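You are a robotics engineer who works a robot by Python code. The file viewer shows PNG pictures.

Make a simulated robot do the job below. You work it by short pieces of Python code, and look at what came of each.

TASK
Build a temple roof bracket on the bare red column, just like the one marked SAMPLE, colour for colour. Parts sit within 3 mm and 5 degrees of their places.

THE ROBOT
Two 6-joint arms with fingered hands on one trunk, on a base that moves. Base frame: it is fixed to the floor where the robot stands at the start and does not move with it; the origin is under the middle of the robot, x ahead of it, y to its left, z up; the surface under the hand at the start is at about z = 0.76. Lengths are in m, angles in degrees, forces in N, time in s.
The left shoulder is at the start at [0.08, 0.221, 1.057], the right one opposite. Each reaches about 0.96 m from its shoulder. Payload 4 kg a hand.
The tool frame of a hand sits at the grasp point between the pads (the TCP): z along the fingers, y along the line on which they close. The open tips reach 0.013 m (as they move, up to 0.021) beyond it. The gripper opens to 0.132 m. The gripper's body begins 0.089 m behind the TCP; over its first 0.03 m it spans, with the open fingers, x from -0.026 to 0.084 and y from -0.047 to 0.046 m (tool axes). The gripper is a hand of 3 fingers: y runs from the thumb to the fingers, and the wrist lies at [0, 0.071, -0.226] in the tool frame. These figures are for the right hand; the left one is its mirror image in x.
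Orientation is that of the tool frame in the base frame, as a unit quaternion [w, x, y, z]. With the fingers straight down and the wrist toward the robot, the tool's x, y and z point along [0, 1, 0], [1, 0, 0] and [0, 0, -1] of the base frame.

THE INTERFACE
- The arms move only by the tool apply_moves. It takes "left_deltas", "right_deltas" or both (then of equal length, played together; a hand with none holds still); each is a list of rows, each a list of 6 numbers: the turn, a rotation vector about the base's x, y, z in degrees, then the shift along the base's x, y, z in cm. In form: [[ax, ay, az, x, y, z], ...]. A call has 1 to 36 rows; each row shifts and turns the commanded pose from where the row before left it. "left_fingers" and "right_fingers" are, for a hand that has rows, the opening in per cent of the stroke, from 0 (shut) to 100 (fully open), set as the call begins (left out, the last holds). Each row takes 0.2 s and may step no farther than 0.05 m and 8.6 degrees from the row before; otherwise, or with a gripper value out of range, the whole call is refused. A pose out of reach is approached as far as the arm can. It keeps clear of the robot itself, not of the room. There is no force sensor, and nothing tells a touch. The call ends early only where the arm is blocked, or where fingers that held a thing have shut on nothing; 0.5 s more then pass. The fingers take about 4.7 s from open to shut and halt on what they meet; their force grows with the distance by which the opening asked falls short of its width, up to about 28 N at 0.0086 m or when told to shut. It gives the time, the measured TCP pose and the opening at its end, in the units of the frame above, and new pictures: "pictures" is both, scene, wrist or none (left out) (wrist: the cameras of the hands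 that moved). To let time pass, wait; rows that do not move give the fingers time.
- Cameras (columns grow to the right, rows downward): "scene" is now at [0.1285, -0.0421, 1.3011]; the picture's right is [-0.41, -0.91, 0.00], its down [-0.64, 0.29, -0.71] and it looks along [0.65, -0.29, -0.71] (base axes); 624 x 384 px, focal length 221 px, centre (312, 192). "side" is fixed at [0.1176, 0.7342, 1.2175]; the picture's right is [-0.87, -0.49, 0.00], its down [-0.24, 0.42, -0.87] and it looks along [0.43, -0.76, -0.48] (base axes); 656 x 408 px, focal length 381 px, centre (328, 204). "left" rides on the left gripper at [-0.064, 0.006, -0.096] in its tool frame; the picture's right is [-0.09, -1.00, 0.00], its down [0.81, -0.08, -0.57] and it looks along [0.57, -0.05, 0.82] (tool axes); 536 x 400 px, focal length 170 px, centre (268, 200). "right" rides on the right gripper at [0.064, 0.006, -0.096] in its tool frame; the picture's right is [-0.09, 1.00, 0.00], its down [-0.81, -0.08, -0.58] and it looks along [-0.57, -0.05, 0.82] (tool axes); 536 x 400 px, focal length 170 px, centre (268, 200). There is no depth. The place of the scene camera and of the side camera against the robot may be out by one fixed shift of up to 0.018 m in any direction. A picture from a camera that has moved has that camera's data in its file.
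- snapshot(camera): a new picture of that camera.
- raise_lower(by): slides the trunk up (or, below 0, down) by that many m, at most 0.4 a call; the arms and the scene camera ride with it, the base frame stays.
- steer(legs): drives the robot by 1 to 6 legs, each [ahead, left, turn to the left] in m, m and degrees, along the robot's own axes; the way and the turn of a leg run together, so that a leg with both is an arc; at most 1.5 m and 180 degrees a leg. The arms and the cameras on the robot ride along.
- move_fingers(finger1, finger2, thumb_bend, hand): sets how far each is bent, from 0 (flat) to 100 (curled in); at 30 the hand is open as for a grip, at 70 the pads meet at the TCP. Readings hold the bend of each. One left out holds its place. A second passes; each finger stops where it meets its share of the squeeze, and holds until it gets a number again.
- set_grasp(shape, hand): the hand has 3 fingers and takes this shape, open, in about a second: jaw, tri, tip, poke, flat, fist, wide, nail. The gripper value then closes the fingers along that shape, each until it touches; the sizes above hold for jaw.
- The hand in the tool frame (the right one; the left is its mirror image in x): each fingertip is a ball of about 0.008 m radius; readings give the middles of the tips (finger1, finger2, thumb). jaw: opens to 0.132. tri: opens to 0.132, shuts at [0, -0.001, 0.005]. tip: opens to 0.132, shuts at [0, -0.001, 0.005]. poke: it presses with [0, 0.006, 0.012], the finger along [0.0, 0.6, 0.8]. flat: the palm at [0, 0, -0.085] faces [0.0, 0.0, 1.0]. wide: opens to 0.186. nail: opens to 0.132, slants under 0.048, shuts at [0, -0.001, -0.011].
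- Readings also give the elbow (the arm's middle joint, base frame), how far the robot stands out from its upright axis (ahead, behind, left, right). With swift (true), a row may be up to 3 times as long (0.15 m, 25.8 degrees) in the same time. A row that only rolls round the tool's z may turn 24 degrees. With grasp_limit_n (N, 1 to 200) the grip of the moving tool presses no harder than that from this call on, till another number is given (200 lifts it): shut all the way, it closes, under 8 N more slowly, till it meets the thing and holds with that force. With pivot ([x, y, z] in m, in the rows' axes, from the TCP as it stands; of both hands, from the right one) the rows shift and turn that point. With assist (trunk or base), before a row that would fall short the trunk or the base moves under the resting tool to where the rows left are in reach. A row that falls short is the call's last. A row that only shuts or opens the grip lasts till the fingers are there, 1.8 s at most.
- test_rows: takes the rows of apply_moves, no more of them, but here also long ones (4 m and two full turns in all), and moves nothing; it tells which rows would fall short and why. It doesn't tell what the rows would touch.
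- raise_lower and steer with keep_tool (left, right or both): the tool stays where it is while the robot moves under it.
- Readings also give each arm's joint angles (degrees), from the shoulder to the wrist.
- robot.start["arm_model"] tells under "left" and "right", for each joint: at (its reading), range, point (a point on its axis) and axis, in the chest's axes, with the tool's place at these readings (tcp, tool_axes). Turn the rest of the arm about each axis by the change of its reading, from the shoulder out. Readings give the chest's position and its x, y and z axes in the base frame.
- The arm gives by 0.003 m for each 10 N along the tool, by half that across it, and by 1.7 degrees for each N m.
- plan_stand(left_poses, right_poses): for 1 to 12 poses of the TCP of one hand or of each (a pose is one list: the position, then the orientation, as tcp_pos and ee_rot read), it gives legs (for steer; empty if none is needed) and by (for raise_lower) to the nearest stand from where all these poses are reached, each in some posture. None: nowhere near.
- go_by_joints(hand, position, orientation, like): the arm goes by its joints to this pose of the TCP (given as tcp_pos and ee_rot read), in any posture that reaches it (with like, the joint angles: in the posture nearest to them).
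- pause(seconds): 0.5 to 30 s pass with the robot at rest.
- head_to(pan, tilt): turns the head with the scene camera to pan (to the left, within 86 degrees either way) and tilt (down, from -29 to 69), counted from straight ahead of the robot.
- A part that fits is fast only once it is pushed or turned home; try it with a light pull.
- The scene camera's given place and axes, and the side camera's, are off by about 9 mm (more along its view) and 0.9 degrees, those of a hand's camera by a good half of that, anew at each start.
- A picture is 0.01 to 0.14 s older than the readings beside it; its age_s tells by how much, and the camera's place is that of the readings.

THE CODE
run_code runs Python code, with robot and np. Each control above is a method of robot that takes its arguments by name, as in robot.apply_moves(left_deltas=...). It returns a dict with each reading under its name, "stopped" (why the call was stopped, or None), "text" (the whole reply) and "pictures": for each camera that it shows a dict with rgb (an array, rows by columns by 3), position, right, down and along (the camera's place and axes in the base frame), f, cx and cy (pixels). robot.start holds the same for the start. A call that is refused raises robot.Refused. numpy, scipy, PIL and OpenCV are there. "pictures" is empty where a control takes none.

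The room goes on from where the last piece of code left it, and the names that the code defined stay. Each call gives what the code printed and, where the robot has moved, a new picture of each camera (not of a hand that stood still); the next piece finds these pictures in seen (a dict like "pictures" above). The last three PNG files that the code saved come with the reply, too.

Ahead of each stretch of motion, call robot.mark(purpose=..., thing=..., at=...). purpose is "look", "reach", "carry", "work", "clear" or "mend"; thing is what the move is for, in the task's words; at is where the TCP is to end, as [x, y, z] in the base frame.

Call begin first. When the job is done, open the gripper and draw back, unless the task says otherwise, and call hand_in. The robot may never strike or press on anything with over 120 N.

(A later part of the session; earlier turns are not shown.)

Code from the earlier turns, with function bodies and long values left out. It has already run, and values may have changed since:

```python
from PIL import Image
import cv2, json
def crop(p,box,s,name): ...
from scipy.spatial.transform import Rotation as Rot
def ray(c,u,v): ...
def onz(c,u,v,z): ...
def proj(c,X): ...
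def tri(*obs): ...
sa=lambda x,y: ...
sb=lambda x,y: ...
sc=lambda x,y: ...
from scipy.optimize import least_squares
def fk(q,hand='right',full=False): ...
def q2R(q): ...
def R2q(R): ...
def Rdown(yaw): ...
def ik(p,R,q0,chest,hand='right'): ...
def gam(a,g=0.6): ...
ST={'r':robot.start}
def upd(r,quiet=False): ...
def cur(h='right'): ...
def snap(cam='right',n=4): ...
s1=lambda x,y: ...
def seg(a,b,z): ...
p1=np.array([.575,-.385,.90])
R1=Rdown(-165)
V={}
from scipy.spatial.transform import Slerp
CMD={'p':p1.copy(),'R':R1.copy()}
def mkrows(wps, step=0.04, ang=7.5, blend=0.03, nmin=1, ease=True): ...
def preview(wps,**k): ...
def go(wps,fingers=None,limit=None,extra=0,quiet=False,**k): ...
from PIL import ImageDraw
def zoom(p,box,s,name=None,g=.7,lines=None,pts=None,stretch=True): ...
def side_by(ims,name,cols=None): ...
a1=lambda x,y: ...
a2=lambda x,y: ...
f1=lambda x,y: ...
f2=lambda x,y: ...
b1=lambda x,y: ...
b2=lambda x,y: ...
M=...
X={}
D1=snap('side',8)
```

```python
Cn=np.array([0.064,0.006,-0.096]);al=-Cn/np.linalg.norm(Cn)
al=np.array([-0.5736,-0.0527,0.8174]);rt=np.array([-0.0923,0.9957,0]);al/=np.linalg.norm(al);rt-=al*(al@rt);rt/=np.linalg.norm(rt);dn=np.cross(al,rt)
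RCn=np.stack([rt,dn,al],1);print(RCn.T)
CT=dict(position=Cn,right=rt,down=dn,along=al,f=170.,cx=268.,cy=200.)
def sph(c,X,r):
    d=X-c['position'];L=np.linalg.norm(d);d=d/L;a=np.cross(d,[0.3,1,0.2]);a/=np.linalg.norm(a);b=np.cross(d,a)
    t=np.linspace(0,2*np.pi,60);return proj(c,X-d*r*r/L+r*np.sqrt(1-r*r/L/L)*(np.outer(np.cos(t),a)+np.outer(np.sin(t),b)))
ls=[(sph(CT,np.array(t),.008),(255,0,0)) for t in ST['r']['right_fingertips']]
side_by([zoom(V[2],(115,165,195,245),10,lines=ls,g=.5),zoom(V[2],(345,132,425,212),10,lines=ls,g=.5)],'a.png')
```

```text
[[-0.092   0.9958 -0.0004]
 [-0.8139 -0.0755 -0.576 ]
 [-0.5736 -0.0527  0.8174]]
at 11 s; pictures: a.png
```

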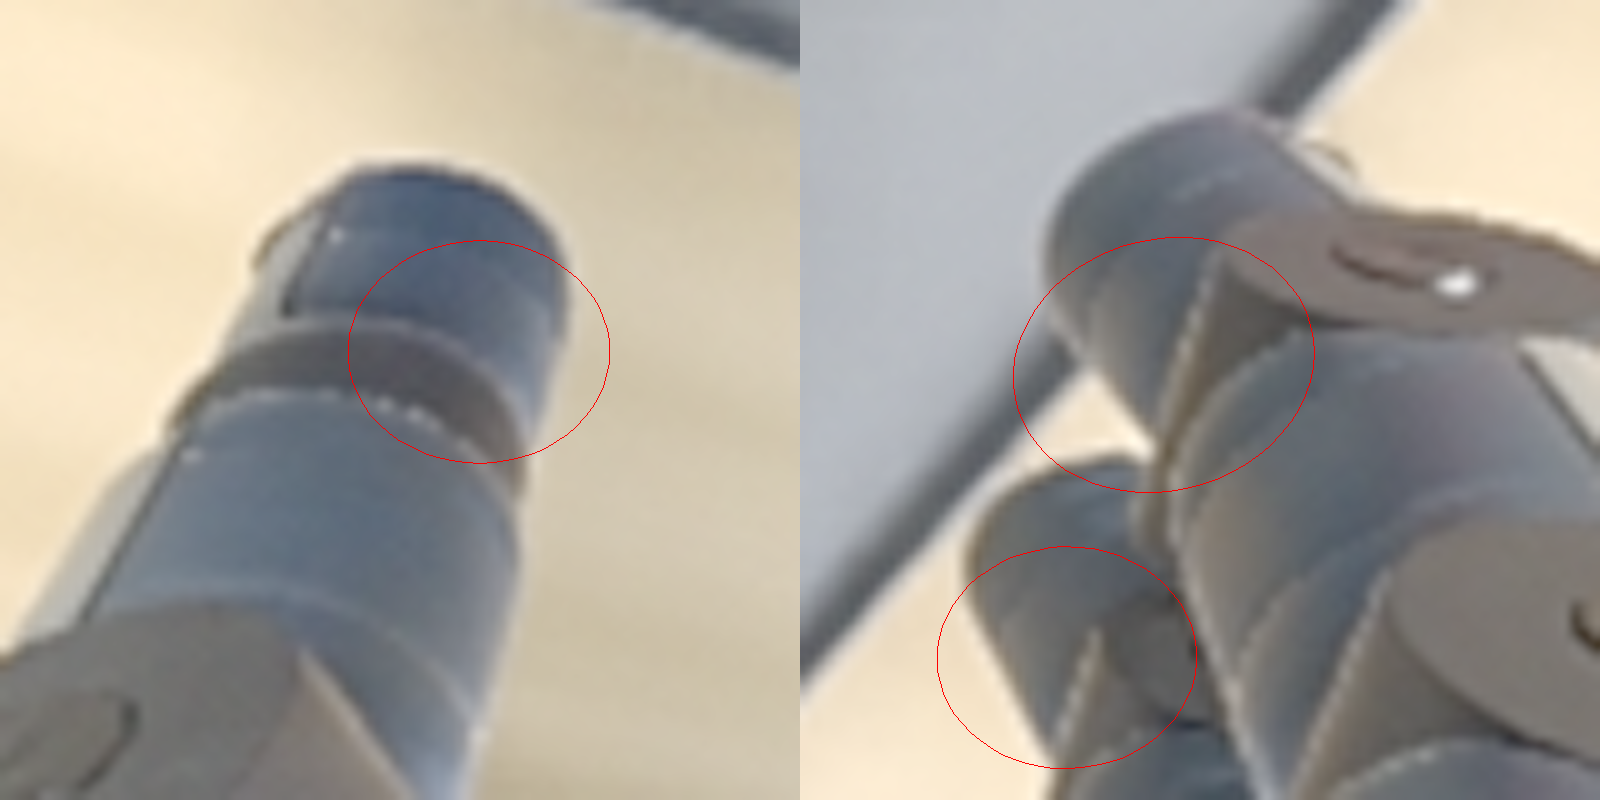

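```python
src=r'''
from scipy.ndimage import map_coordinates, gaussian_filter
import time
PAR={};PRI={}
def setp(k,v,sig=None):
    PAR[k]=np.atleast_1d(np.array(v,float)).copy()
    if sig is not None: PRI[k]=(PAR[k].copy(),np.ones_like(PAR[k])*np.array(sig,float))
def rv(v): return cv2.Rodrigues(np.radians(np.asarray(v,float)))[0]
def Rz(a): return rv([0,0,a])
def toolpose0(v):
    c=V[v];Rc=np.stack([c['right'],c['down'],c['along']],1);u,_,w=np.linalg.svd(Rc);R=u@w@RCn.T
    return np.array(c['position'])-R@Cn,R
def toolpose(v):
    c=V[v]
    if 'tp' not in c: c['tp']=toolpose0(v)
    if ('v',v) not in PAR: setp(('v',v),np.zeros(6),VSIG)
    p,R=c['tp'];d=PAR[('v',v)];return p+d[:3]/1000,rv(d[3:])@R
def mkcam(p,R):
    h=PAR['he'];Rc=R@rv(h[3:6])@RCn
    return dict(position=p+R@(Cn+h[:3]/1000),right=Rc[:,0],down=Rc[:,1],along=Rc[:,2],f=170.+PAR['f'][0],cx=268.,cy=200.)
def cam(v):
    c=V[v]
    if c.get('fixed'):
        h=PAR[c['fixed']];R=rv(h[3:]);return dict(position=np.array(c['position'])+h[:3]/1000,right=R@c['right'],down=R@c['down'],along=R@c['along'],f=c['f'],cx=c['cx'],cy=c['cy'])
    return mkcam(*toolpose(v))
def loop(P): return [(P[i],P[(i+1)%len(P)]) for i in range(len(P))]
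def rect(x0,x1,y0,y1,z): return [(x0,y0,z),(x1,y0,z),(x1,y1,z),(x0,y1,z)]
def box(x0,x1,y0,y1,z0,z1): return rect(x0,x1,y0,y1,z0)+rect(x0,x1,y0,y1,z1)
def boxE(B): return loop(B[:4])+loop(B[4:])+[(B[i],B[i+4]) for i in range(4)]
def ext(pr,w): return [(x,s*w,z) for s in(-1,1) for x,z in pr]
def extE(pr,w,skip=()):
    E=[]
    for s in(-1,1): E+=[e for i,e in enumerate(loop([(x,s*w,z) for x,z in pr])) if i not in skip]
    return E+[((x,-w,z),(x,w,z)) for i,(x,z) in enumerate(pr) if i not in skip and (i-1)%len(pr) not in skip]
def m_cap():
    a,s,H,hf,ht=PAR['cap'];b=a-ht*.7
    E=loop(rect(-a,a,-a,a,ht));Sd=[rect(-b,b,-b,b,0)+box(-a,a,-a,a,ht,hf)]
    for i in(-1,1):
        E+=[((i*a,-s,hf),(i*a,s,hf)),((-s,i*a,hf),(s,i*a,hf))]
        for j in(-1,1):
            B=box(i*s,i*a,j*s,j*a,hf,H);Sd.append(B)
            E+=[(B[5],B[6]),(B[6],B[7]),((i*a,j*a,ht),B[6]),(B[1],B[5]),(B[3],B[7]),(B[0],B[1]),(B[0],B[3]),(B[0],B[4])]
    return E,Sd
def m_blk():
    l,a,s,H,hf,ht=PAR['blk'];b=a-ht*.7
    E=loop(rect(-l,l,-a,a,ht));Sd=[rect(-b,b,-b,b,0)+box(-l,l,-a,a,ht,hf)]
    for j in(-1,1):
        Sd.append(box(-l,l,j*s,j*a,hf,H));E+=[((-l,j*a,H),(l,j*a,H)),((-l,j*s,hf),(l,j*s,hf)),((j*l,-s,hf),(j*l,s,hf))]
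        for i in(-1,1): E+=[((i*l,j*a,ht),(i*l,j*a,H)),((i*l,j*s,hf),(i*l,j*s,H-2)),((i*l,j*(s+2),H),(i*l,j*a,H))]
    return E,Sd
def m_arm(key,up):
    w,H,n,hn,he,cut=PAR['arm'];L,px=PAR[key];pw,ph=PAR['peg']
    if up: pr=[(-L+cut,0),(L-cut,0),(L,he),(L,H),(n,H),(n,hn),(-n,hn),(-n,H),(-L,H),(-L,he)];sk=(1,9)
    else: pr=[(-L+cut,0),(-n,0),(-n,hn),(n,hn),(n,0),(L-cut,0),(L,he),(L,H),(-L,H),(-L,he)];sk=(5,9)
    E=extE(pr,w,sk);Sd=[box(-n,n,-w,w,*((0,hn) if up else (hn,H)))]
    for i in(-1,1):
        Sd.append(ext([(i*n,0),(i*(L-cut),0),(i*(L-cut*.3),he*.3),(i*L,he),(i*L,H),(i*n,H)],w))
        B=box(i*px-pw,i*px+pw,-pw,pw,H,H+ph);Sd.append(B);E+=boxE(B)
    return E,Sd
def m_beak():
    w,H,n,hn,he,cut=PAR['arm'];L,L2,h0=PAR['beak']
    pr=[(-L,0),(-n,0),(-n,hn),(n,hn),(n,0),(L,0),(L,h0),(L2,H),(-L2,H),(-L,h0)]
    return extE(pr,w),[box(-n,n,-w,w,hn,H)]+[ext([(i*n,0),(i*L,0),(i*L,h0),(i*L2,H),(i*n,H)],w) for i in(-1,1)]
def m_red():
    L,w,H,L2,w2,H2,c=PAR['beam'];E=[];Sd=[]
    for i in(-1,1):
        B=box(i*L2,i*L,-w,w,0,H);E+=boxE(B);Sd.append(B)
    pr=[(-w2,0),(w2,0),(w2,H2-c),(w2-c,H2),(-w2+c,H2),(-w2,H2-c)];sw=lambda p:(p[1],p[0],p[2])
    return E+[(sw(a),sw(b)) for a,b in extE(pr,L2)],Sd+[[sw(p) for p in ext(pr,L2)]]
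def m_col():
    a,hp,r,H,pw,ph=PAR['col'];B=box(-a,a,-a,a,-H-hp,-H);Pg=box(-pw,pw,-pw,pw,0,ph)
    t=np.linspace(0,2*np.pi,32,endpoint=False);C=[(r*np.cos(x),r*np.sin(x),0) for x in t]
    return boxE(B)+boxE(Pg)+loop(C),[B,Pg,C+[(x,y,-H) for x,y,z in C]]
MOD=dict(cap=m_cap,blk=m_blk,sg=lambda:m_arm('short',1),sb=lambda:m_arm('short',0),lg=lambda:m_arm('long',1),lb=m_beak,red=m_red,col=m_col)
DEP=dict(cap=['cap'],blk=['blk'],sg=['arm','short','peg'],sb=['arm','short','peg'],lg=['arm','long','peg'],lb=['arm','beak'],red=['beam'],col=['col'])
_mc={}
def model(m):
    key=(m,)+tuple(np.concatenate([PAR[k] for k in DEP[m]]))
    if key not in _mc:
        if len(_mc)>3000:_mc.clear()
        E,Sd=MOD[m]();_mc[key]=(np.array(E,float)/1000,Sd)
    return _mc[key]
OBJ={}
FL=np.diag([1.,-1,-1])
# pose parameters: x,y,z mm, tilt x, tilt y (own axes), yaw deg ; frame: tray / world / hand
def addobj(n,m,frame,pose,sig=None):
    OBJ[n]=(m,frame);setp(('o',n),pose,sig if sig is not None else [30,30,.02,.02,.02,30])
def opose(n,v=None,tp=None):
    m,fr=OBJ[n];o=PAR[('o',n)];p=o[:3]/1000;R=Rz(o[5])@rv([o[3],o[4],0])
    if fr=='tray': p=p+[0,0,PAR['tz'][0]/1000]
    elif fr=='hand':
        pt,Rt=tp if tp is not None else toolpose(v);p=pt+Rt@FL@p;R=Rt@FL@R
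    elif fr!='world':
        pt,Rt=opose(fr,v,tp);p=pt+Rt@p;R=Rt@R
    return p,R
from scipy.spatial import ConvexHull
def solids(ns,v):
    out=[]
    for n in ns:
        p,R=opose(n,v)
        for s in model(OBJ[n][0])[1]: out.append(np.unique(np.round(ConvexHull(np.array(s)/1000@R.T+p).equations,7),axis=0))
    return out
def visible(X,o,Sd):
    vis=np.ones(len(X),bool);d=o-X
    for eq in Sd:
        a=X@eq[:,:3].T+eq[:,3]+0.00012;b=d@eq[:,:3].T
        with np.errstate(all='ignore'): t=-a/b
        t0=np.where(b<0,t,0).max(1).clip(0);t1=np.where(b>0,t,1).min(1)
        vis&=~(t0<t1)
    return vis
SEE={}
def samples(v,n,sp=2.0,Sd=None):
    c=cam(v);p,R=opose(n,v);E=model(OBJ[n][0])[0]@R.T+p
    ok=((E-c['position'])@c['along']>0.02).all(1)
    a=proj(c,E[:,0]);b=proj(c,E[:,1]);L=np.linalg.norm(b-a,axis=1);I=[];T=[]
    for i in np.where(ok&(L>1.5)&(L<1500))[0]:
        k=max(1,int((L[i]-2)/sp));m=min(.5,1.5/L[i]);I+=[i]*k;T+=list(np.linspace(m,1-m,k) if k>1 else [.5])
    I=np.array(I,int);T=np.array(T)
    if len(I)==0: return I,T,np.zeros((0,2)),np.zeros((0,2))
    X=E[I,0]*(1-T[:,None])+E[I,1]*T[:,None];uv=proj(c,X);d=(b-a)[I]/L[I,None];nr=np.stack([-d[:,1],d[:,0]],1)
    h,w=V[v]['rgb'].shape[:2]
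    k=visible(X,c['position'],Sd if Sd is not None else solids(set(SEE[v])|{n},v))&(uv[:,0]>3)&(uv[:,0]<w-3)&(uv[:,1]>3)&(uv[:,1]<h-3)
    if 'mask' in V[v]: k&=~V[v]['mask'][uv[:,1].clip(0,h-1).astype(int),uv[:,0].clip(0,w-1).astype(int)]
    return I[k],T[k],uv[k],nr[k]
def match(v,n,rad,Sd=None,thr=4.):
    I,T,uv,nr=samples(v,n,Sd=Sd)
    if len(I)==0: return None
    c=V[v]
    if 'g' not in c: c['g']=[gaussian_filter(np.asarray(c['rgb'],float)[...,k],.5) for k in range(3)]
    s=np.arange(-rad-.75,rad+.76,.25);Q=uv[:,None]+s[None,:,None]*nr[:,None];tg=np.stack([nr[:,1],-nr[:,0]],1)[:,None]
    pr=sum(np.stack([map_coordinates(g,[(Q+o*tg)[...,1]-.5,(Q+o*tg)[...,0]-.5],order=1,mode='nearest') for g in c['g']],-1) for o in(-.7,0,.7))/3
    G=np.linalg.norm(pr[:,4:]-pr[:,:-4],axis=2);ss=s[2:-2]
    pk=(G[:,1:-1]>=G[:,:-2])&(G[:,1:-1]>=G[:,2:]);sc=G[:,1:-1]*pk*np.exp(-.5*(ss[1:-1]/(rad*.7))**2)
    j=sc.argmax(1)+1;r=np.arange(len(j));g0,g1,g2=G[r,j-1],G[r,j],G[r,j+1]
    W=(G-0.6*g1[:,None]).clip(0)*(abs(ss[None]-ss[j][:,None])<=1.);off=(W*ss).sum(1)/(W.sum(1)+1e-9)
    k=(sc.max(1)>0)&(g1>thr)
    if k.sum()<3: return None
    return (v,n,I[k],T[k],(uv+off[:,None]*nr)[k],nr[k],np.minimum(1,g1[k]/15)**.5)
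def eres(m,c=None):
    v,n,I,T,uv,nr,w=m;p,R=opose(n,v);E=model(OBJ[n][0])[0]
    X=(E[I,0]*(1-T[:,None])+E[I,1]*T[:,None])@R.T+p
    return ((proj(c or cam(v),X)-uv)*nr).sum(1)
SIL=[]
def silres():
    c=mkcam(np.zeros(3),np.eye(3));out=[]
    for X,uvs in SIL:
        for u,v in uvs:
            o,d=ray(c,u,v);out.append((np.linalg.norm(np.cross(X-o,d))*1000-PAR['tipr'][0])/.6)
    return np.array(out)
def rob(r,s=.35): return np.sign(r)*np.sqrt(np.log1p((r/s)**2))*.6
def deps(v,n):
    m,fr=OBJ[n];d=set(DEP[m])|{('o',n)}|({V[v]['fixed']} if V[v].get('fixed') else {'he','f',('v',v)})
    while fr in OBJ: d.add(('o',fr));fr=OBJ[fr][1]
    if fr=='tray': d.add('tz')
    return d
EXTRA=[]
def fit(pairs,free,rads=(3,2,1.5,1.2),show=True,its=5):
    free=list(dict.fromkeys(free))
    for v,n in pairs: cam(v)
    off=np.cumsum([0]+[len(PAR[k]) for k in free]);N=off[-1]
    for rad in rads:
        Sds={v:solids(set(SEE[v])|{n for vv,n in pairs if vv==v},v) for v in {v for v,n in pairs}}
        ms=[m for m in (match(v,n,rad,Sds[v]) for v,n in pairs) if m];s=max(.35,rad*.25)
        blocks=[((lambda m=m:eres(m)),deps(m[0],m[1]),m[6]) for m in ms]+[(silres,{'he','f','tipr'},None)]+[(f,d,None) for f,d in EXTRA]
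        for it in range(its):
            H=np.eye(N)*1e-6;g=np.zeros(N)
            for f,d,w in blocks:
                ks=[(i,k) for i,k in enumerate(free) if k in d]
                if not ks: continue
                r=f();J=[];ix=[]
                for i,k in ks:
                    for j in range(len(PAR[k])):
                        o=PAR[k][j];PAR[k][j]=o+1e-3;J.append((f()-r)/1e-3);PAR[k][j]=o;ix.append(off[i]+j)
                J=np.array(J).T;W=np.ones(len(r)) if w is None else w**2/(1+(r/s)**2)/.6**2
                H[np.ix_(ix,ix)]+=J.T@(J*W[:,None]);g[ix]+=J.T@(W*r)
            for i,k in enumerate(free):
                if k in PRI:
                    ix=np.arange(off[i],off[i+1]);H[ix,ix]+=1/PRI[k][1]**2;g[ix]+=(PAR[k]-PRI[k][0])/PRI[k][1]**2
            dx=-np.linalg.solve(H,g)
            for i,k in enumerate(free): PAR[k]+=dx[off[i]:off[i+1]]
            if abs(dx).max()<.01: break
    sd=np.sqrt(np.diag(np.linalg.inv(H)))
    if show:
        for i,k in enumerate(free): print(k,np.round(PAR[k],2),'+-',np.round(sd[off[i]:off[i+1]],2))
        print(' '.join(f'{m[0]}/{m[1]}:{len(m[2])},{np.median(abs(eres(m))):.2f}' for m in ms))
def overlay(v,ns=None,box=None,s=None,name=None,m=12,size=800,g=.7):
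    ns=ns or SEE[v];uv=np.concatenate([samples(v,n,sp=1.5)[2] for n in ns])
    if box is None:
        lo=uv.min(0)-m;hi=uv.max(0)+m;box=(int(lo[0]),int(lo[1]),int(hi[0]),int(hi[1]))
    s=s or max(1,int(size/max(box[2]-box[0],box[3]-box[1])))
    im=zoom(V[v],box,s,g=g);dr=ImageDraw.Draw(im)
    for u,w in uv:
        X,Y=(u-box[0])*s,(w-box[1])*s;dr.rectangle([X-1,Y-1,X,Y],fill=(255,0,255))
    dr.text((3,3),f'{v} {box} x{s}',fill=(255,255,0))
    if name: im.save(name)
    return im
'''
open('fitlib.py','w').write(src);exec(src)
VSIG=[.3,.3,.3,.1,.1,.1]
setp('he',np.zeros(6),[4,4,4,.6,.6,.6]);setp('f',0,1.5);setp('tipr',8,.3);setp('tz',763,5)
setp('cap',[29.5,10,34,20,9],2);setp('blk',[15.5,15.5,10,22,13,6],2);setp('arm',[9,26,10,13,15,20],[2,3,2,3,3,3]);setp('short',[65,53],4);setp('long',[108,96],4);setp('peg',[4,5],1.5)
setp('beak',[100,68,3],[5,5,2]);setp('beam',[120,9,18,78,12,22,3],[5,2,3,5,2,3,2]);setp('col',[57,24,21,72,7,10],3)
tips=[np.array(t) for t in ST['r']['right_fingertips']]
SIL[:]=[(tips[2],[(115+x/10,165+y/10) for x,y in[(365,167),(410,160),(460,168),(510,192),(548,228),(567,275)]]),
 (tips[0],[(345+(x-800)/10,132+y/10) for x,y in[(1225,107),(1170,117),(1120,143),(1075,183),(1050,225),(1045,265)]]),
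 (tips[1],[(345+(x-800)/10,132+y/10) for x,y in[(1110,455),(1060,462),(1010,487),(978,520),(965,560)]])]
def f(x):
    PAR['he'][:]=x[:6];PAR['tipr'][:]=x[6];c1,c2=cam(1),cam(2);out=[]
    for k,(a,b) in M.items():
        X[k],_=tri((c1,a[1],a[2]),(c2,b[1],b[2]));out+=[proj(c1,X[k])[0]-a[1:],proj(c2,X[k])[0]-b[1:]]
    return np.r_[np.concatenate(out)/.5,silres(),x[:6]/PRI['he'][1],(x[6]-8)/.3]
s=least_squares(f,np.r_[np.zeros(6),8]);f(s.x);print(s.x,silres()*.6,np.abs(s.fun[:64]).mean()*.5)
for k in X: print(k,X[k])
```

```text
[-7.3795  1.2017  1.0757  0.1804 -0.0984  0.5157  8.0904] [ 0.2541  0.1129 -0.1341 -0.2278 -0.0217  0.2397  0.2609  0.207   0.0456  0.0508  0.0965 -0.0709 -0.1724 -0.1783 -0.1104  0.0434 -0.034 ] 0.11765790633160766
y0 [ 0.6676 -0.3361  0.7993]
y1 [ 0.6719 -0.2779  0.7987]
y2 [ 0.7289 -0.2825  0.8013]
y3 [ 0.7247 -0.3397  0.801 ]
yl0 [ 0.6691 -0.336   0.7744]
yl1 [ 0.6721 -0.2785  0.7752]
ys0 [ 0.6701 -0.3164  0.7856]
ys1 [ 0.6716 -0.2972  0.7852]
sb0 [ 0.6164 -0.3077  0.792 ]
sb1 [ 0.6021 -0.2979  0.7903]
lb0 [ 0.643  -0.3481  0.7714]
lb1 [ 0.6256 -0.3434  0.768 ]
w0 [ 0.6426 -0.2871  0.7887]
w1 [ 0.6191 -0.2672  0.7853]
w2 [ 0.6381 -0.2423  0.7848]
w3 [ 0.661  -0.2628  0.7888]
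at 11 s; pictures: none, as the robot has not moved
```

```python
PAR['tz'][:]=765
def init2(n,m,v,a,b,z,sc=3,dyaw=0):
    c=cam(v);A=onz(c,a[0]/sc,a[1]/sc,z);B=onz(c,b[0]/sc,b[1]/sc,z);d=B-A;C=(A+B)*500
    addobj(n,m,'tray',[C[0],C[1],0,0,0,np.degrees(np.arctan2(d[1],d[0]))+dyaw]);print(n,PAR[('o',n)],np.linalg.norm(d))
addobj('cap','cap','tray',[698.3,-309,0,0,0,-184])
init2('sb','sb',1,(972,524),(752,286),.791)
init2('lb','lb',1,(804,530),(442,364),.791)
addobj('w1','blk','tray',[640.2,-264.8,0,0,0,-220])
init2('w3','blk',1,(562,141),(700,217),.787,dyaw=45)
init2('w2','blk',1,(1326,380),(1309,479),.787,dyaw=45)
init2('w6','blk',1,(180,60),(303,237),.787,dyaw=45)
c=cam(1)
for n,uv,z in (('red end',(949,110),.783),('red end',(901,165),.783),('red sh',(1030,234),.783),('red sh',(978,285),.783),('lg end',(1238,373),.791),('lg end',(1294,332),.791),('lg n',(1182,75),.791),('lg n',(1120,131),.791),('lg peg',(1258,326),.796),('sb peg',(783,323),.796),('sb peg',(954,509),.796),('plinth',(1500,622),.785),('plinth',(1524,730),.785),('plinth low',(1450,594),.762),('peg',(1545,856),.868)): print(n,onz(c,uv[0]/3,uv[1]/3,z))
c=cam(2)
for n,uv,z in (('red end',(1463,113),.783),('red end',(1384,205),.783),('red end low',(1322,204),.765),('plinth low',(1503,418),.762)): print(n,onz(c,uv[0]/3,uv[1]/3,z))
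```

```text
sb [ 571.9129 -355.5704    0.        0.        0.     -125.0276] 0.12882181544619495
lb [ 600.9608 -447.5186    0.        0.        0.     -107.7336] 0.1506046723118985
w3 [ 512.7988 -448.7403    0.        0.        0.      119.3378] 0.04427385571666853
w2 [ 548.7222 -177.7768    0.        0.        0.       76.2129] 0.042707849956247365
w6 [ 525.9737 -567.4465    0.        0.        0.       70.4083] 0.04316836762963406
red end [ 0.4804 -0.3545  0.783 ]
red end [ 0.4951 -0.3655  0.783 ]
red sh [ 0.5054 -0.3177  0.783 ]
red sh [ 0.5223 -0.3298  0.783 ]
lg end [ 0.5333 -0.2268  0.791 ]
lg end [ 0.5178 -0.2158  0.791 ]
lg n [ 0.4643 -0.293   0.791 ]
lg n [ 0.4781 -0.3043  0.791 ]
lg peg [ 0.5181 -0.2337  0.796 ]
sb peg [ 0.5437 -0.3962  0.796 ]
sb peg [ 0.6012 -0.315   0.796 ]
plinth [ 0.6208 -0.0117  0.785 ]
plinth [0.6897 0.0797 0.785 ]
plinth low [ 0.6196 -0.0153  0.762 ]
peg [ 0.696  -0.0131  0.868 ]
red end [ 0.6168 -0.1612  0.783 ]
red end [ 0.6327 -0.1718  0.783 ]
red end low [ 0.6313 -0.1736  0.765 ]
plinth low [ 0.7109 -0.0834  0.762 ]
at 11 s; pictures: none, as the robot has not moved
```

```python
addobj('red','red','tray',[556.2,-263.3,0,0,0,-125.3]);setp('beam',[118.5,9,18,74,12,22,3],[5,2,3,5,2,3,2])
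addobj('lg','lg','tray',[465.4,-306.8,0,0,0,-125.1]);setp('long',[104.5,90],4);setp('short',[64.4,50],4);setp('beak',[105,75,3],[5,5,2])
addobj('col','col','world',[700,-1,857,0,0,-127],[30,30,30,.02,.02,30])
SEE[1]=['cap','sb','lb','w1','w2','w3','w6','red','lg','col'];SEE[2]=['cap','sb','lb','w1','red','col']
fm=np.zeros((400,536),np.uint8)
for poly in ([(465,535),(525,560),(500,760),(560,1200),(185,1200),(255,770),(420,555)],[(1150,420),(1290,470),(1425,600),(1535,1200),(1030,1200),(1105,680),(1078,540),(1100,460)]):
    cv2.fillPoly(fm,[(np.array(poly)/3).astype(np.int32)],1)
FM=fm>0;V[1]['mask']=FM;V[2]['mask']=FM
def pairs(vs,ex=()): return [(v,n) for v in vs for n in SEE[v] if n not in ex]
def frees(ps): return [('o',n) for v,n in ps]
ps=pairs([1,2])
fit(ps,frees(ps),rads=(3,2),show=False)
DIM=['cap','blk','arm','short','long','peg','beak','beam']
fit(ps,['he','f','tipr','tz',('v',1),('v',2)]+DIM+['col']+frees(ps),rads=(2.5,2,1.5,1.2,1.2))
overlay(1,box=(40,0,536,300),s=4,name='a.png');overlay(2,box=(130,0,536,220),s=5,name='b.png')
```

```text
he [-7.1   1.09  1.01  0.12 -0.16  0.55] +- [0.41 0.42 0.68 0.11 0.11 0.15]
f [0.3] +- [0.49]
tipr [8.12] +- [0.28]
tz [766.96] +- [1.04]
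('v', 1) [ 0.03 -0.15 -0.09  0.04  0.02 -0.03] +- [0.28 0.27 0.26 0.08 0.09 0.07]
('v', 2) [-0.03  0.15  0.07 -0.04 -0.01  0.  ] +- [0.28 0.27 0.26 0.08 0.09 0.07]
cap [28.92  9.53 32.58 20.92  8.91] +- [0.17 0.15 0.58 0.61 0.65]
blk [15.15 15.01  9.53 21.46 13.69  4.7 ] +- [0.1  0.09 0.13 0.6  0.61 0.65]
arm [ 9.17 25.05 10.16 11.84 15.   20.  ] +- [0.04 0.24 0.11 0.32 3.   3.  ]
short [64.83 50.9 ] +- [0.27 0.25]
long [104.96  90.34] +- [0.57 0.49]
peg [3.94 5.09] +- [0.1  0.49]
beak [105.73  76.85   1.86] +- [0.59 0.52 0.56]
beam [117.04   9.1   18.72  73.    13.04  22.8    3.04] +- [0.49 0.06 0.23 0.31 0.07 0.21 0.05]
col [57.78 25.8  20.28 70.07  6.96  8.49] +- [0.42 0.46 0.4  0.76 0.24 0.33]
('o', 'cap') [ 698.73 -309.25   -0.      0.      0.   -184.03] +- [0.72 0.45 0.02 0.02 0.02 0.23]
('o', 'sb') [ 572.59 -355.48    0.     -0.      0.   -125.16] +- [0.41 0.38 0.02 0.02 0.02 0.16]
('o', 'lb') [ 601.21 -446.22   -0.      0.     -0.   -108.21] +- [0.49 0.65 0.02 0.02 0.02 0.16]
('o', 'w1') [ 640.36 -265.51   -0.      0.      0.   -217.12] +- [0.57 0.55 0.02 0.02 0.02 0.41]
('o', 'w2') [ 549.36 -179.17    0.      0.     -0.     76.03] +- [0.67 1.01 0.02 0.02 0.02 0.71]
('o', 'w3') [ 512.64 -449.12   -0.      0.      0.    118.84] +- [0.55 0.57 0.02 0.02 0.02 0.48]
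('o', 'w6') [ 525.39 -565.63    0.      0.      0.     70.44] +- [0.73 1.04 0.02 0.02 0.02 0.36]
('o', 'red') [ 556.14 -264.61    0.     -0.      0.   -125.46] +- [0.5  0.59 0.02 0.02 0.02 0.16]
('o', 'lg') [ 466.11 -306.86    0.      0.     -0.   -125.15] +- [0.62 0.63 0.02 0.02 0.02 0.18]
('o', 'col') [ 701.28   -1.64  856.1     0.      0.   -127.14] +- [1.78 3.63 1.64 0.02 0.02 0.25]
1/cap:103,0.14 1/sb:168,0.09 1/lb:247,0.11 1/w1:61,0.14 1/w2:67,0.17 1/w3:87,0.29 1/w6:135,0.10 1/red:270,0.14 1/lg:258,0.09 1/col:92,0.11 2/cap:156,0.14 2/sb:246,0.14 2/lb:395,0.10 2/w1:98,0.09 2/red:214,0.07 2/col:68,0.08
at 11 s; pictures: a.png
```

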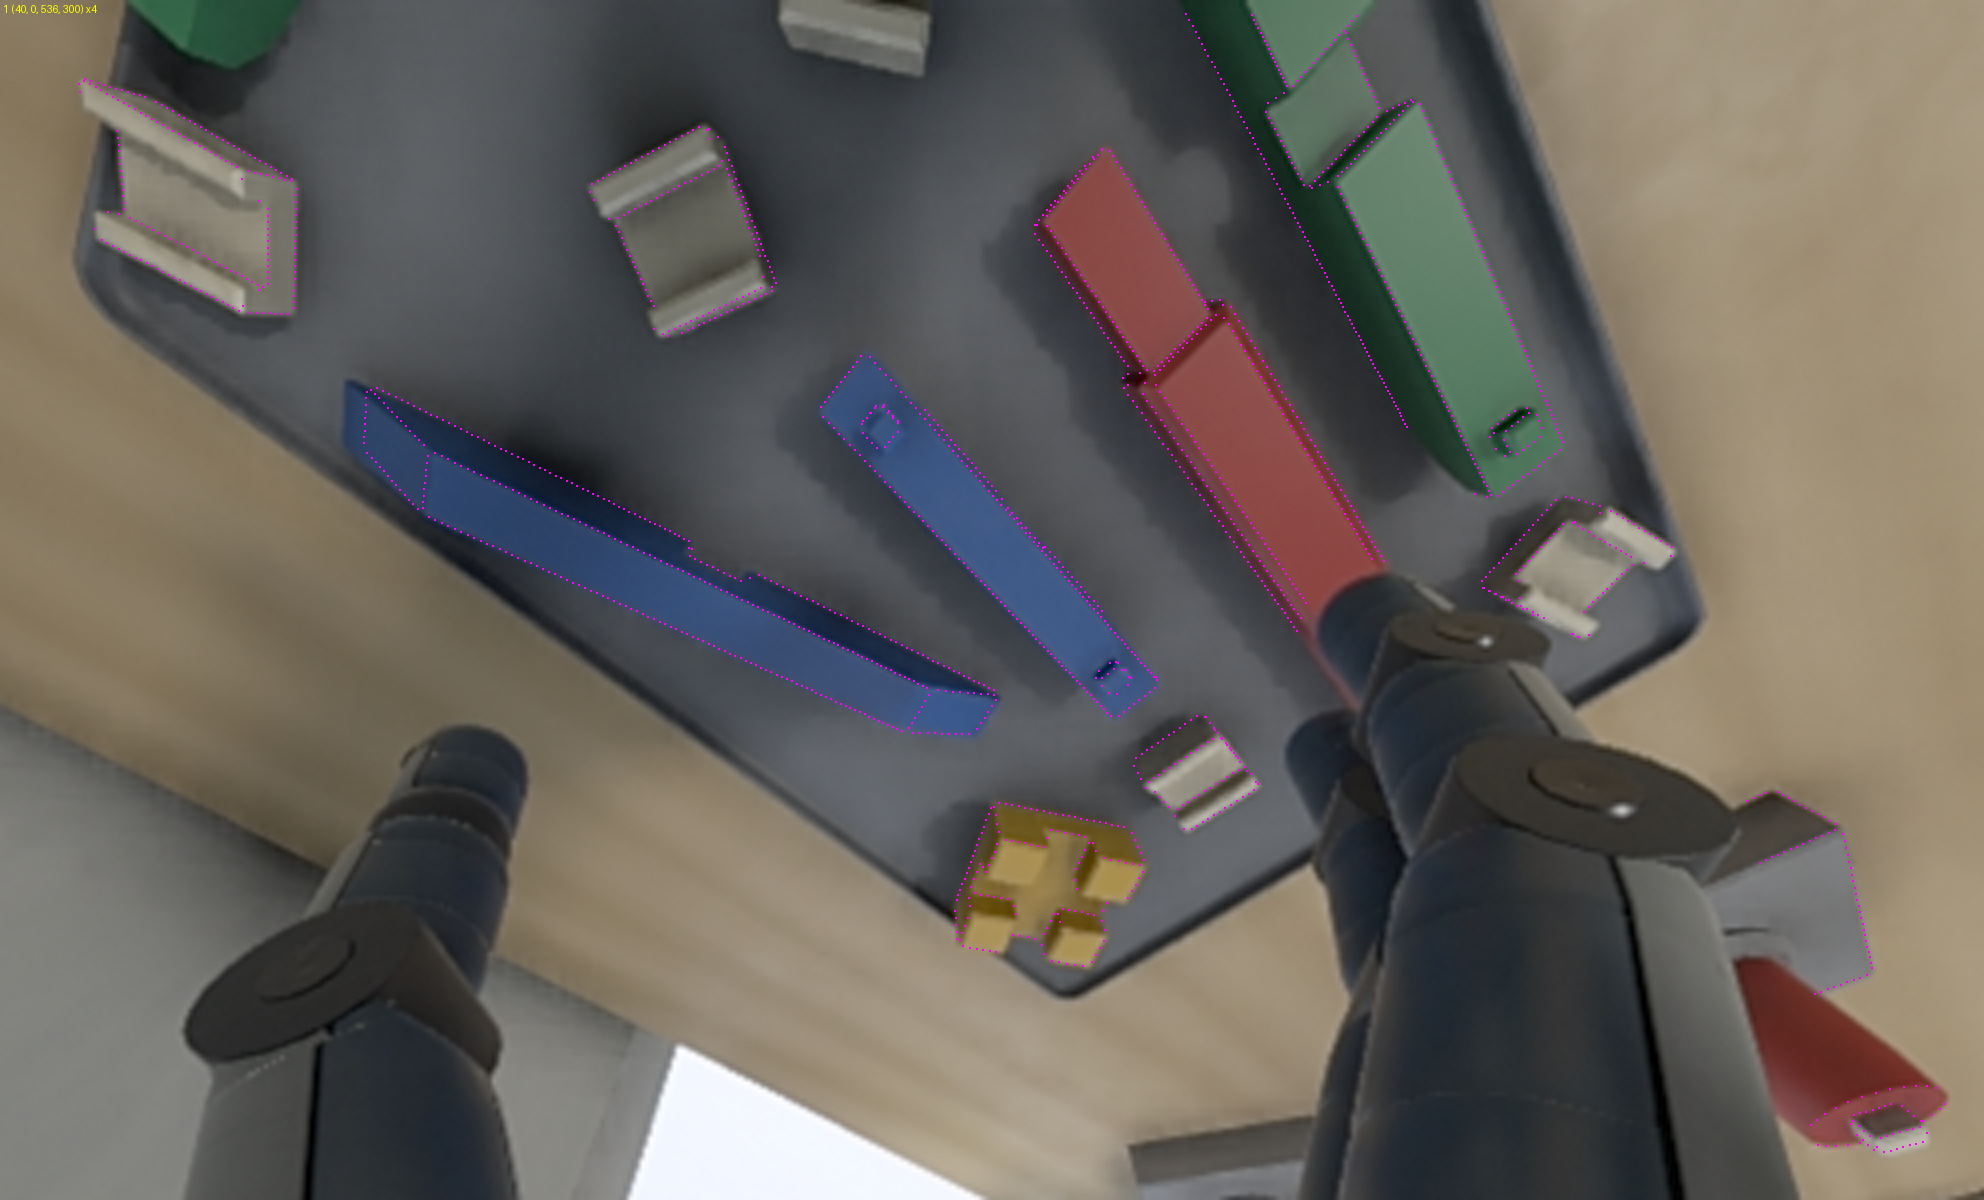

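```python
def look(see,mask=None):
    v=max(k for k in V if isinstance(k,int))+1;V[v]=snap();SEE[v]=list(see)
    if mask is not None: V[v]['mask']=mask
    p,R=toolpose(v);r=V[v]['read'];pr,Rr=np.array(r['right_tcp_pos']),q2R(r['right_ee_rot']);V[v]['cmd']=(CMD['p'].copy(),CMD['R'].copy())
    print('view',v,'camtool-cmd',np.round((p-CMD['p'])*1000,1),np.round(np.degrees(Rot.from_matrix(R@CMD['R'].T).as_rotvec()),2),'read-cmd',np.round((pr-CMD['p'])*1000,1),np.round(np.degrees(Rot.from_matrix(Rr@CMD['R'].T).as_rotvec()),2),'open',r['right_opening'],'tips',r['right_fingertips'],r['right_bend'])
    return v
robot.mark(purpose='reach',thing='yellow cap block',at=[.6987,-.3093,.795])
go([([.699,-.3093,.825],Rdown(-184))],fingers=56,nmin=5)
v=look(['cap','w1','lb','col']);overlay(v,box=(0,0,536,400),s=3,name='a.png')
```

```text
t 12.7 stopped None tcp [0.6994, -0.3095, 0.8251] rot [-0.002, 0.035, 0.999, 0.002] open 0.0728 q [1.7, 43.1, 0.0, 64.1, 138.7, 104.6, 80.6] chest [0.0045, -0.0001, 1.235]
   err mm [ 0.4 -0.2  0.1] deg [ 0.24  0.22 -0.01]
view 3 camtool-cmd [0.5 0.2 0.4] [ 0.28  0.23 -0.12] read-cmd [ 0.4 -0.2  0.1] [ 0.24  0.22 -0.01] open 0.0728 tips [[0.0126, 0.0442, 0.0049], [-0.0125, 0.0435, 0.0044], [0.0005, -0.0453, 0.0046]] [48.0, 48.0, 47.0]
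at 13 s; pictures: scene, right, side, a.png
```

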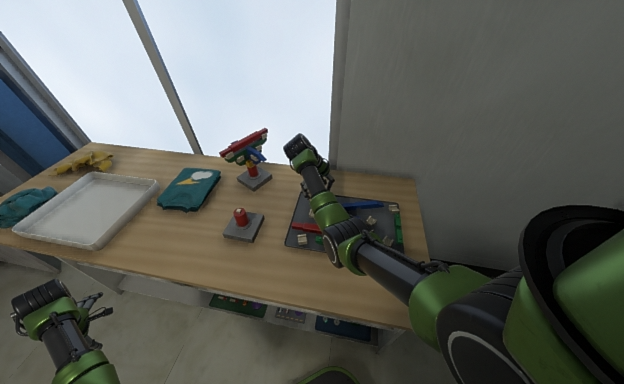

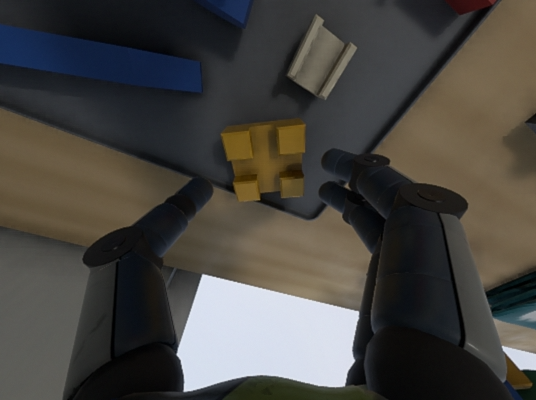

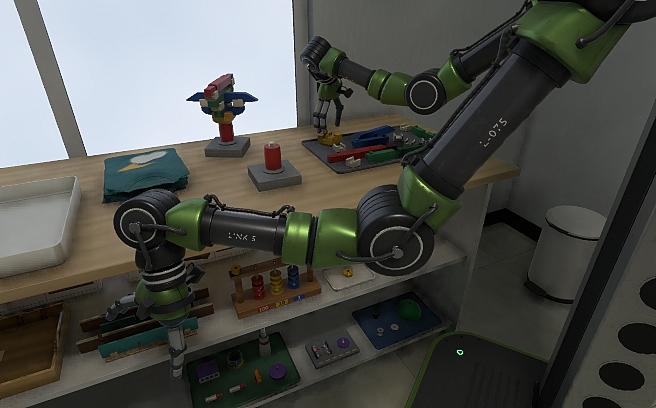

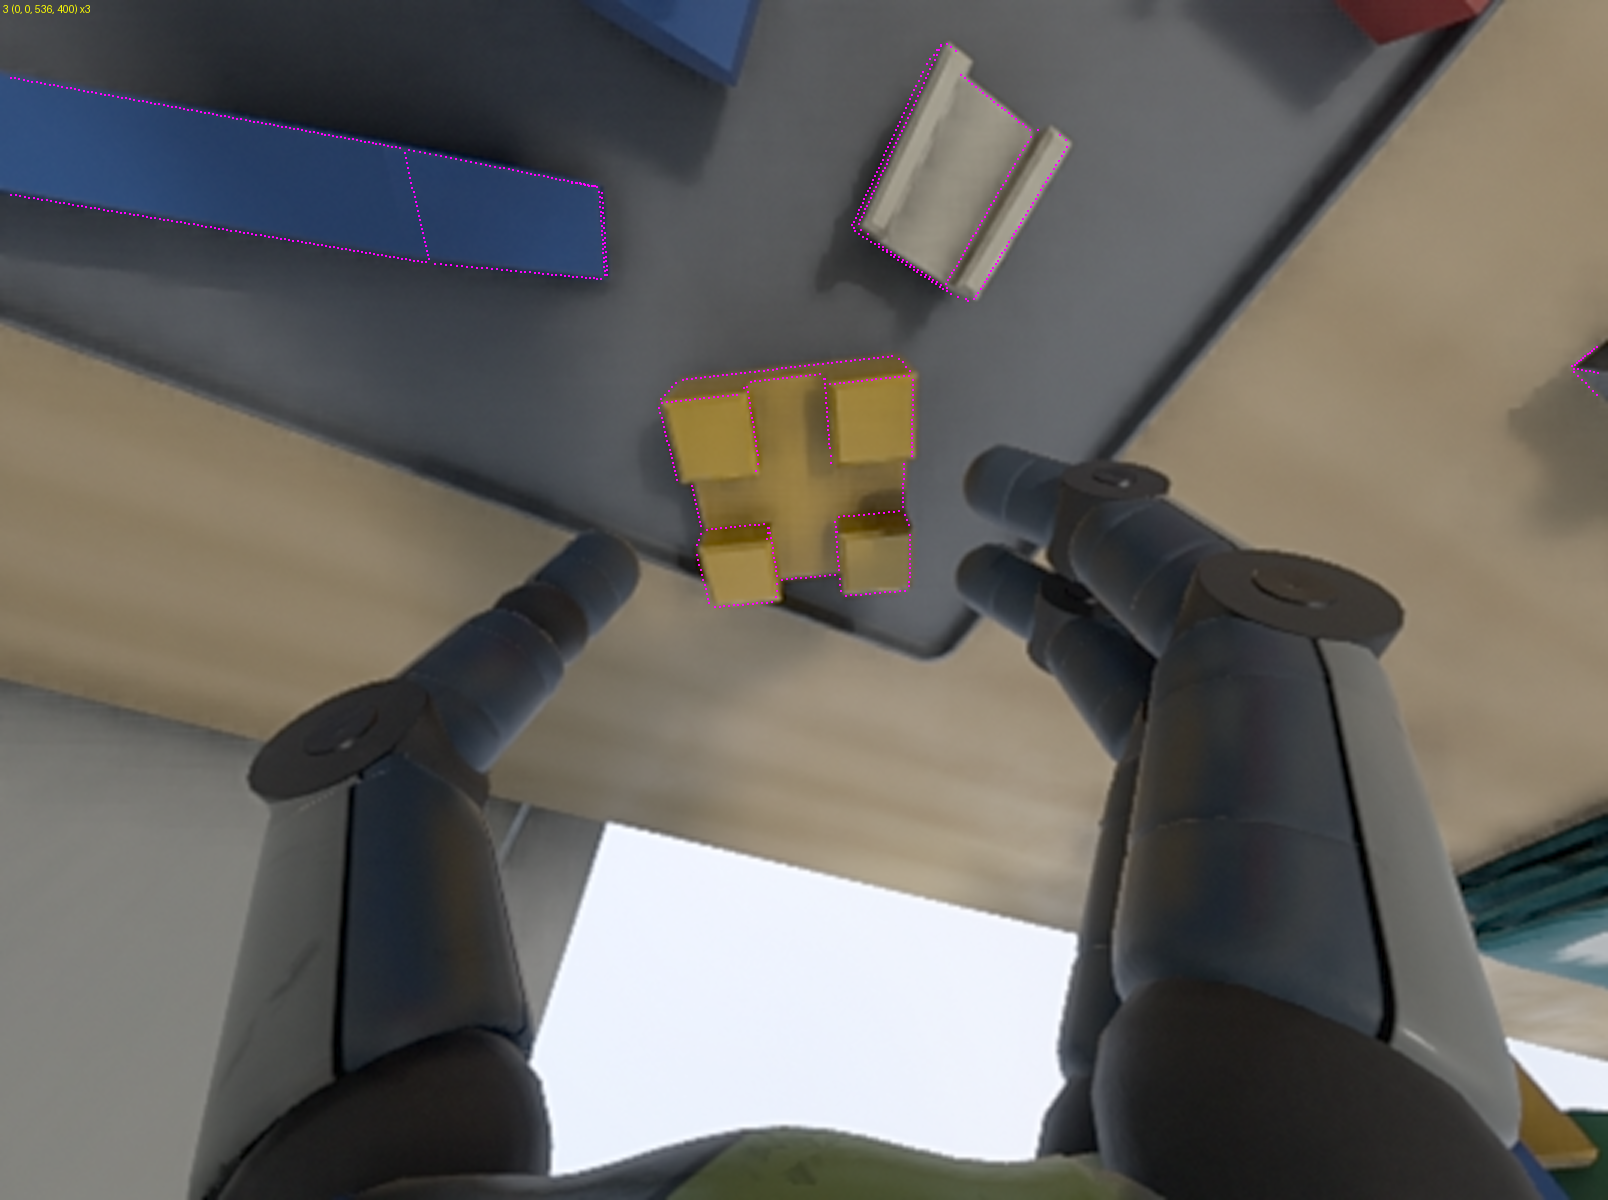

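```python
# nominal tip places (readings are noisy), plus outlines from view 3
SIL[0]=(np.array([0,-.0752,.004]),SIL[0][1]);SIL[1]=(np.array([.012,.074,.005]),SIL[1][1]);SIL[2]=(np.array([-.012,.074,.005]),SIL[2][1])
def tipsil(v,X,angs):
    c=mkcam(np.zeros(3),np.eye(3));u0=proj(c,X)[0];S_=sph(c,X,.008);out=[];im=np.asarray(V[v]['rgb'],float)
    aa=np.degrees(np.arctan2(*(S_-u0).T[::-1]))
    for a in angs:
        k=np.argmin(abs((aa-a+180)%360-180));d=S_[k]-u0;r0=np.linalg.norm(d);d/=r0;s=np.arange(-3,3.01,.25)
        Q=u0+(r0+s)[:,None]*d;pr=np.stack([map_coordinates(im[...,j],[Q[:,1]-.5,Q[:,0]-.5],order=1) for j in range(3)],1)
        G=np.linalg.norm(pr[4:]-pr[:-4],axis=1);W=(G-.7*G.max()).clip(0);out.append(tuple(u0+(r0+(W*s[2:-2]).sum()/W.sum())*d))
    return (X,out)
SIL+= [tipsil(3,np.array([0,-.0451,.0043]),[-130,-110,10,30]),tipsil(3,np.array([.012,.0439,.0048]),[-90,-120,-150,180,150,120]),tipsil(3,np.array([-.012,.0439,.0048]),[-90,-120,-150,180,150])]
PAR['beak'][0]=108.5;o=PAR[('o','lb')];o[:2]+=2.5*np.array([np.cos(np.radians(o[5])),np.sin(np.radians(o[5]))])
SEE[3]+=['sb','red']
ps=pairs([1,2,3])
fit(ps,['he','f','tipr','tz',('v',1),('v',2),('v',3)]+DIM+['col']+frees(ps),rads=(2.5,2,1.5,1.2,1.2));print(silres()*.6)
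overlay(1,['lb'],s=9,name='a.png',g=.6);zoom(V[3],(212,108,322,210),10,'b.png',g=1);zoom(V[3],(275,5,370,110),10,'c.png',g=1)
```

```text
he [-6.88  0.54  0.43  0.05 -0.16  0.2 ] +- [0.32 0.32 0.57 0.09 0.09 0.12]
f [0.84] +- [0.42]
tipr [8.03] +- [0.18]
tz [767.21] +- [0.78]
('v', 1) [ 0.09 -0.34 -0.07  0.02 -0.   -0.04] +- [0.27 0.27 0.24 0.07 0.08 0.06]
('v', 2) [-0.13  0.5  -0.18 -0.01  0.   -0.02] +- [0.19 0.19 0.19 0.06 0.08 0.06]
('v', 3) [ 0.04 -0.16  0.23 -0.02  0.02  0.01] +- [0.23 0.23 0.23 0.07 0.08 0.06]
cap [28.82  9.42 32.57 21.1   8.9 ] +- [0.12 0.09 0.4  0.43 0.46]
blk [15.12 15.02  9.49 21.15 13.37  4.36] +- [0.07 0.06 0.09 0.39 0.41 0.44]
arm [ 9.13 25.08 10.15 11.93 15.   20.  ] +- [0.03 0.22 0.11 0.31 3.   3.  ]
short [64.83 50.93] +- [0.21 0.22]
long [105.02  90.41] +- [0.48 0.42]
peg [3.97 5.05] +- [0.1  0.49]
beak [107.77  73.99   4.45] +- [0.34 0.3  0.33]
beam [117.42   9.12  18.82  72.93  13.04  22.82   3.04] +- [0.35 0.05 0.19 0.24 0.06 0.18 0.05]
col [57.71 25.65 20.27 69.91  6.97  8.51] +- [0.28 0.33 0.38 0.48 0.24 0.33]
('o', 'cap') [ 698.34 -308.74   -0.      0.      0.   -183.71] +- [0.45 0.29 0.02 0.02 0.02 0.16]
('o', 'sb') [ 572.61 -355.65    0.     -0.      0.   -124.77] +- [0.32 0.32 0.02 0.02 0.02 0.13]
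('o', 'lb') [ 601.09 -448.11   -0.      0.     -0.   -107.92] +- [0.37 0.46 0.02 0.02 0.02 0.13]
('o', 'w1') [ 639.97 -265.26   -0.      0.     -0.   -216.9 ] +- [0.37 0.36 0.02 0.02 0.02 0.23]
('o', 'w2') [ 548.37 -179.16    0.      0.     -0.     76.47] +- [0.51 0.73 0.02 0.02 0.02 0.7 ]
('o', 'w3') [ 513.17 -449.76   -0.      0.      0.    119.11] +- [0.46 0.5  0.02 0.02 0.02 0.48]
('o', 'w6') [ 526.65 -566.11    0.      0.      0.     70.78] +- [0.62 0.83 0.02 0.02 0.02 0.34]
('o', 'red') [ 555.74 -264.77    0.      0.      0.   -125.14] +- [0.38 0.45 0.02 0.02 0.02 0.13]
('o', 'lg') [ 465.79 -307.71    0.      0.     -0.   -124.82] +- [0.49 0.53 0.02 0.02 0.02 0.15]
('o', 'col') [ 699.06   -1.81  856.63    0.      0.   -126.8 ] +- [1.11 2.12 1.02 0.02 0.02 0.23]
1/cap:102,0.15 1/sb:168,0.11 1/lb:275,0.10 1/w1:61,0.15 1/w2:65,0.19 1/w3:88,0.26 1/w6:134,0.11 1/red:268,0.15 1/lg:259,0.10 1/col:92,0.12 2/cap:156,0.13 2/sb:245,0.16 2/lb:401,0.10 2/w1:98,0.08 2/red:219,0.08 2/col:68,0.07 3/cap:230,0.14 3/w1:153,0.10 3/lb:237,0.07 3/col:19,0.06 3/sb:51,0.09 3/red:26,0.15
[ 0.616   0.3463 -0.0671 -0.3564 -0.3135 -0.1532 -0.2431 -0.2644 -0.3189 -0.119   0.1331  0.1578  0.1783  0.16    0.1729  0.2499  0.0787  0.6459  0.3734
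  0.242   0.4755 -0.6678 -0.5732 -0.1839  0.1911  0.3376 -0.5522  0.2458  0.0409  0.1136 -0.0244 -0.7917]
at 13 s; pictures: a.png, b.png, c.png
```

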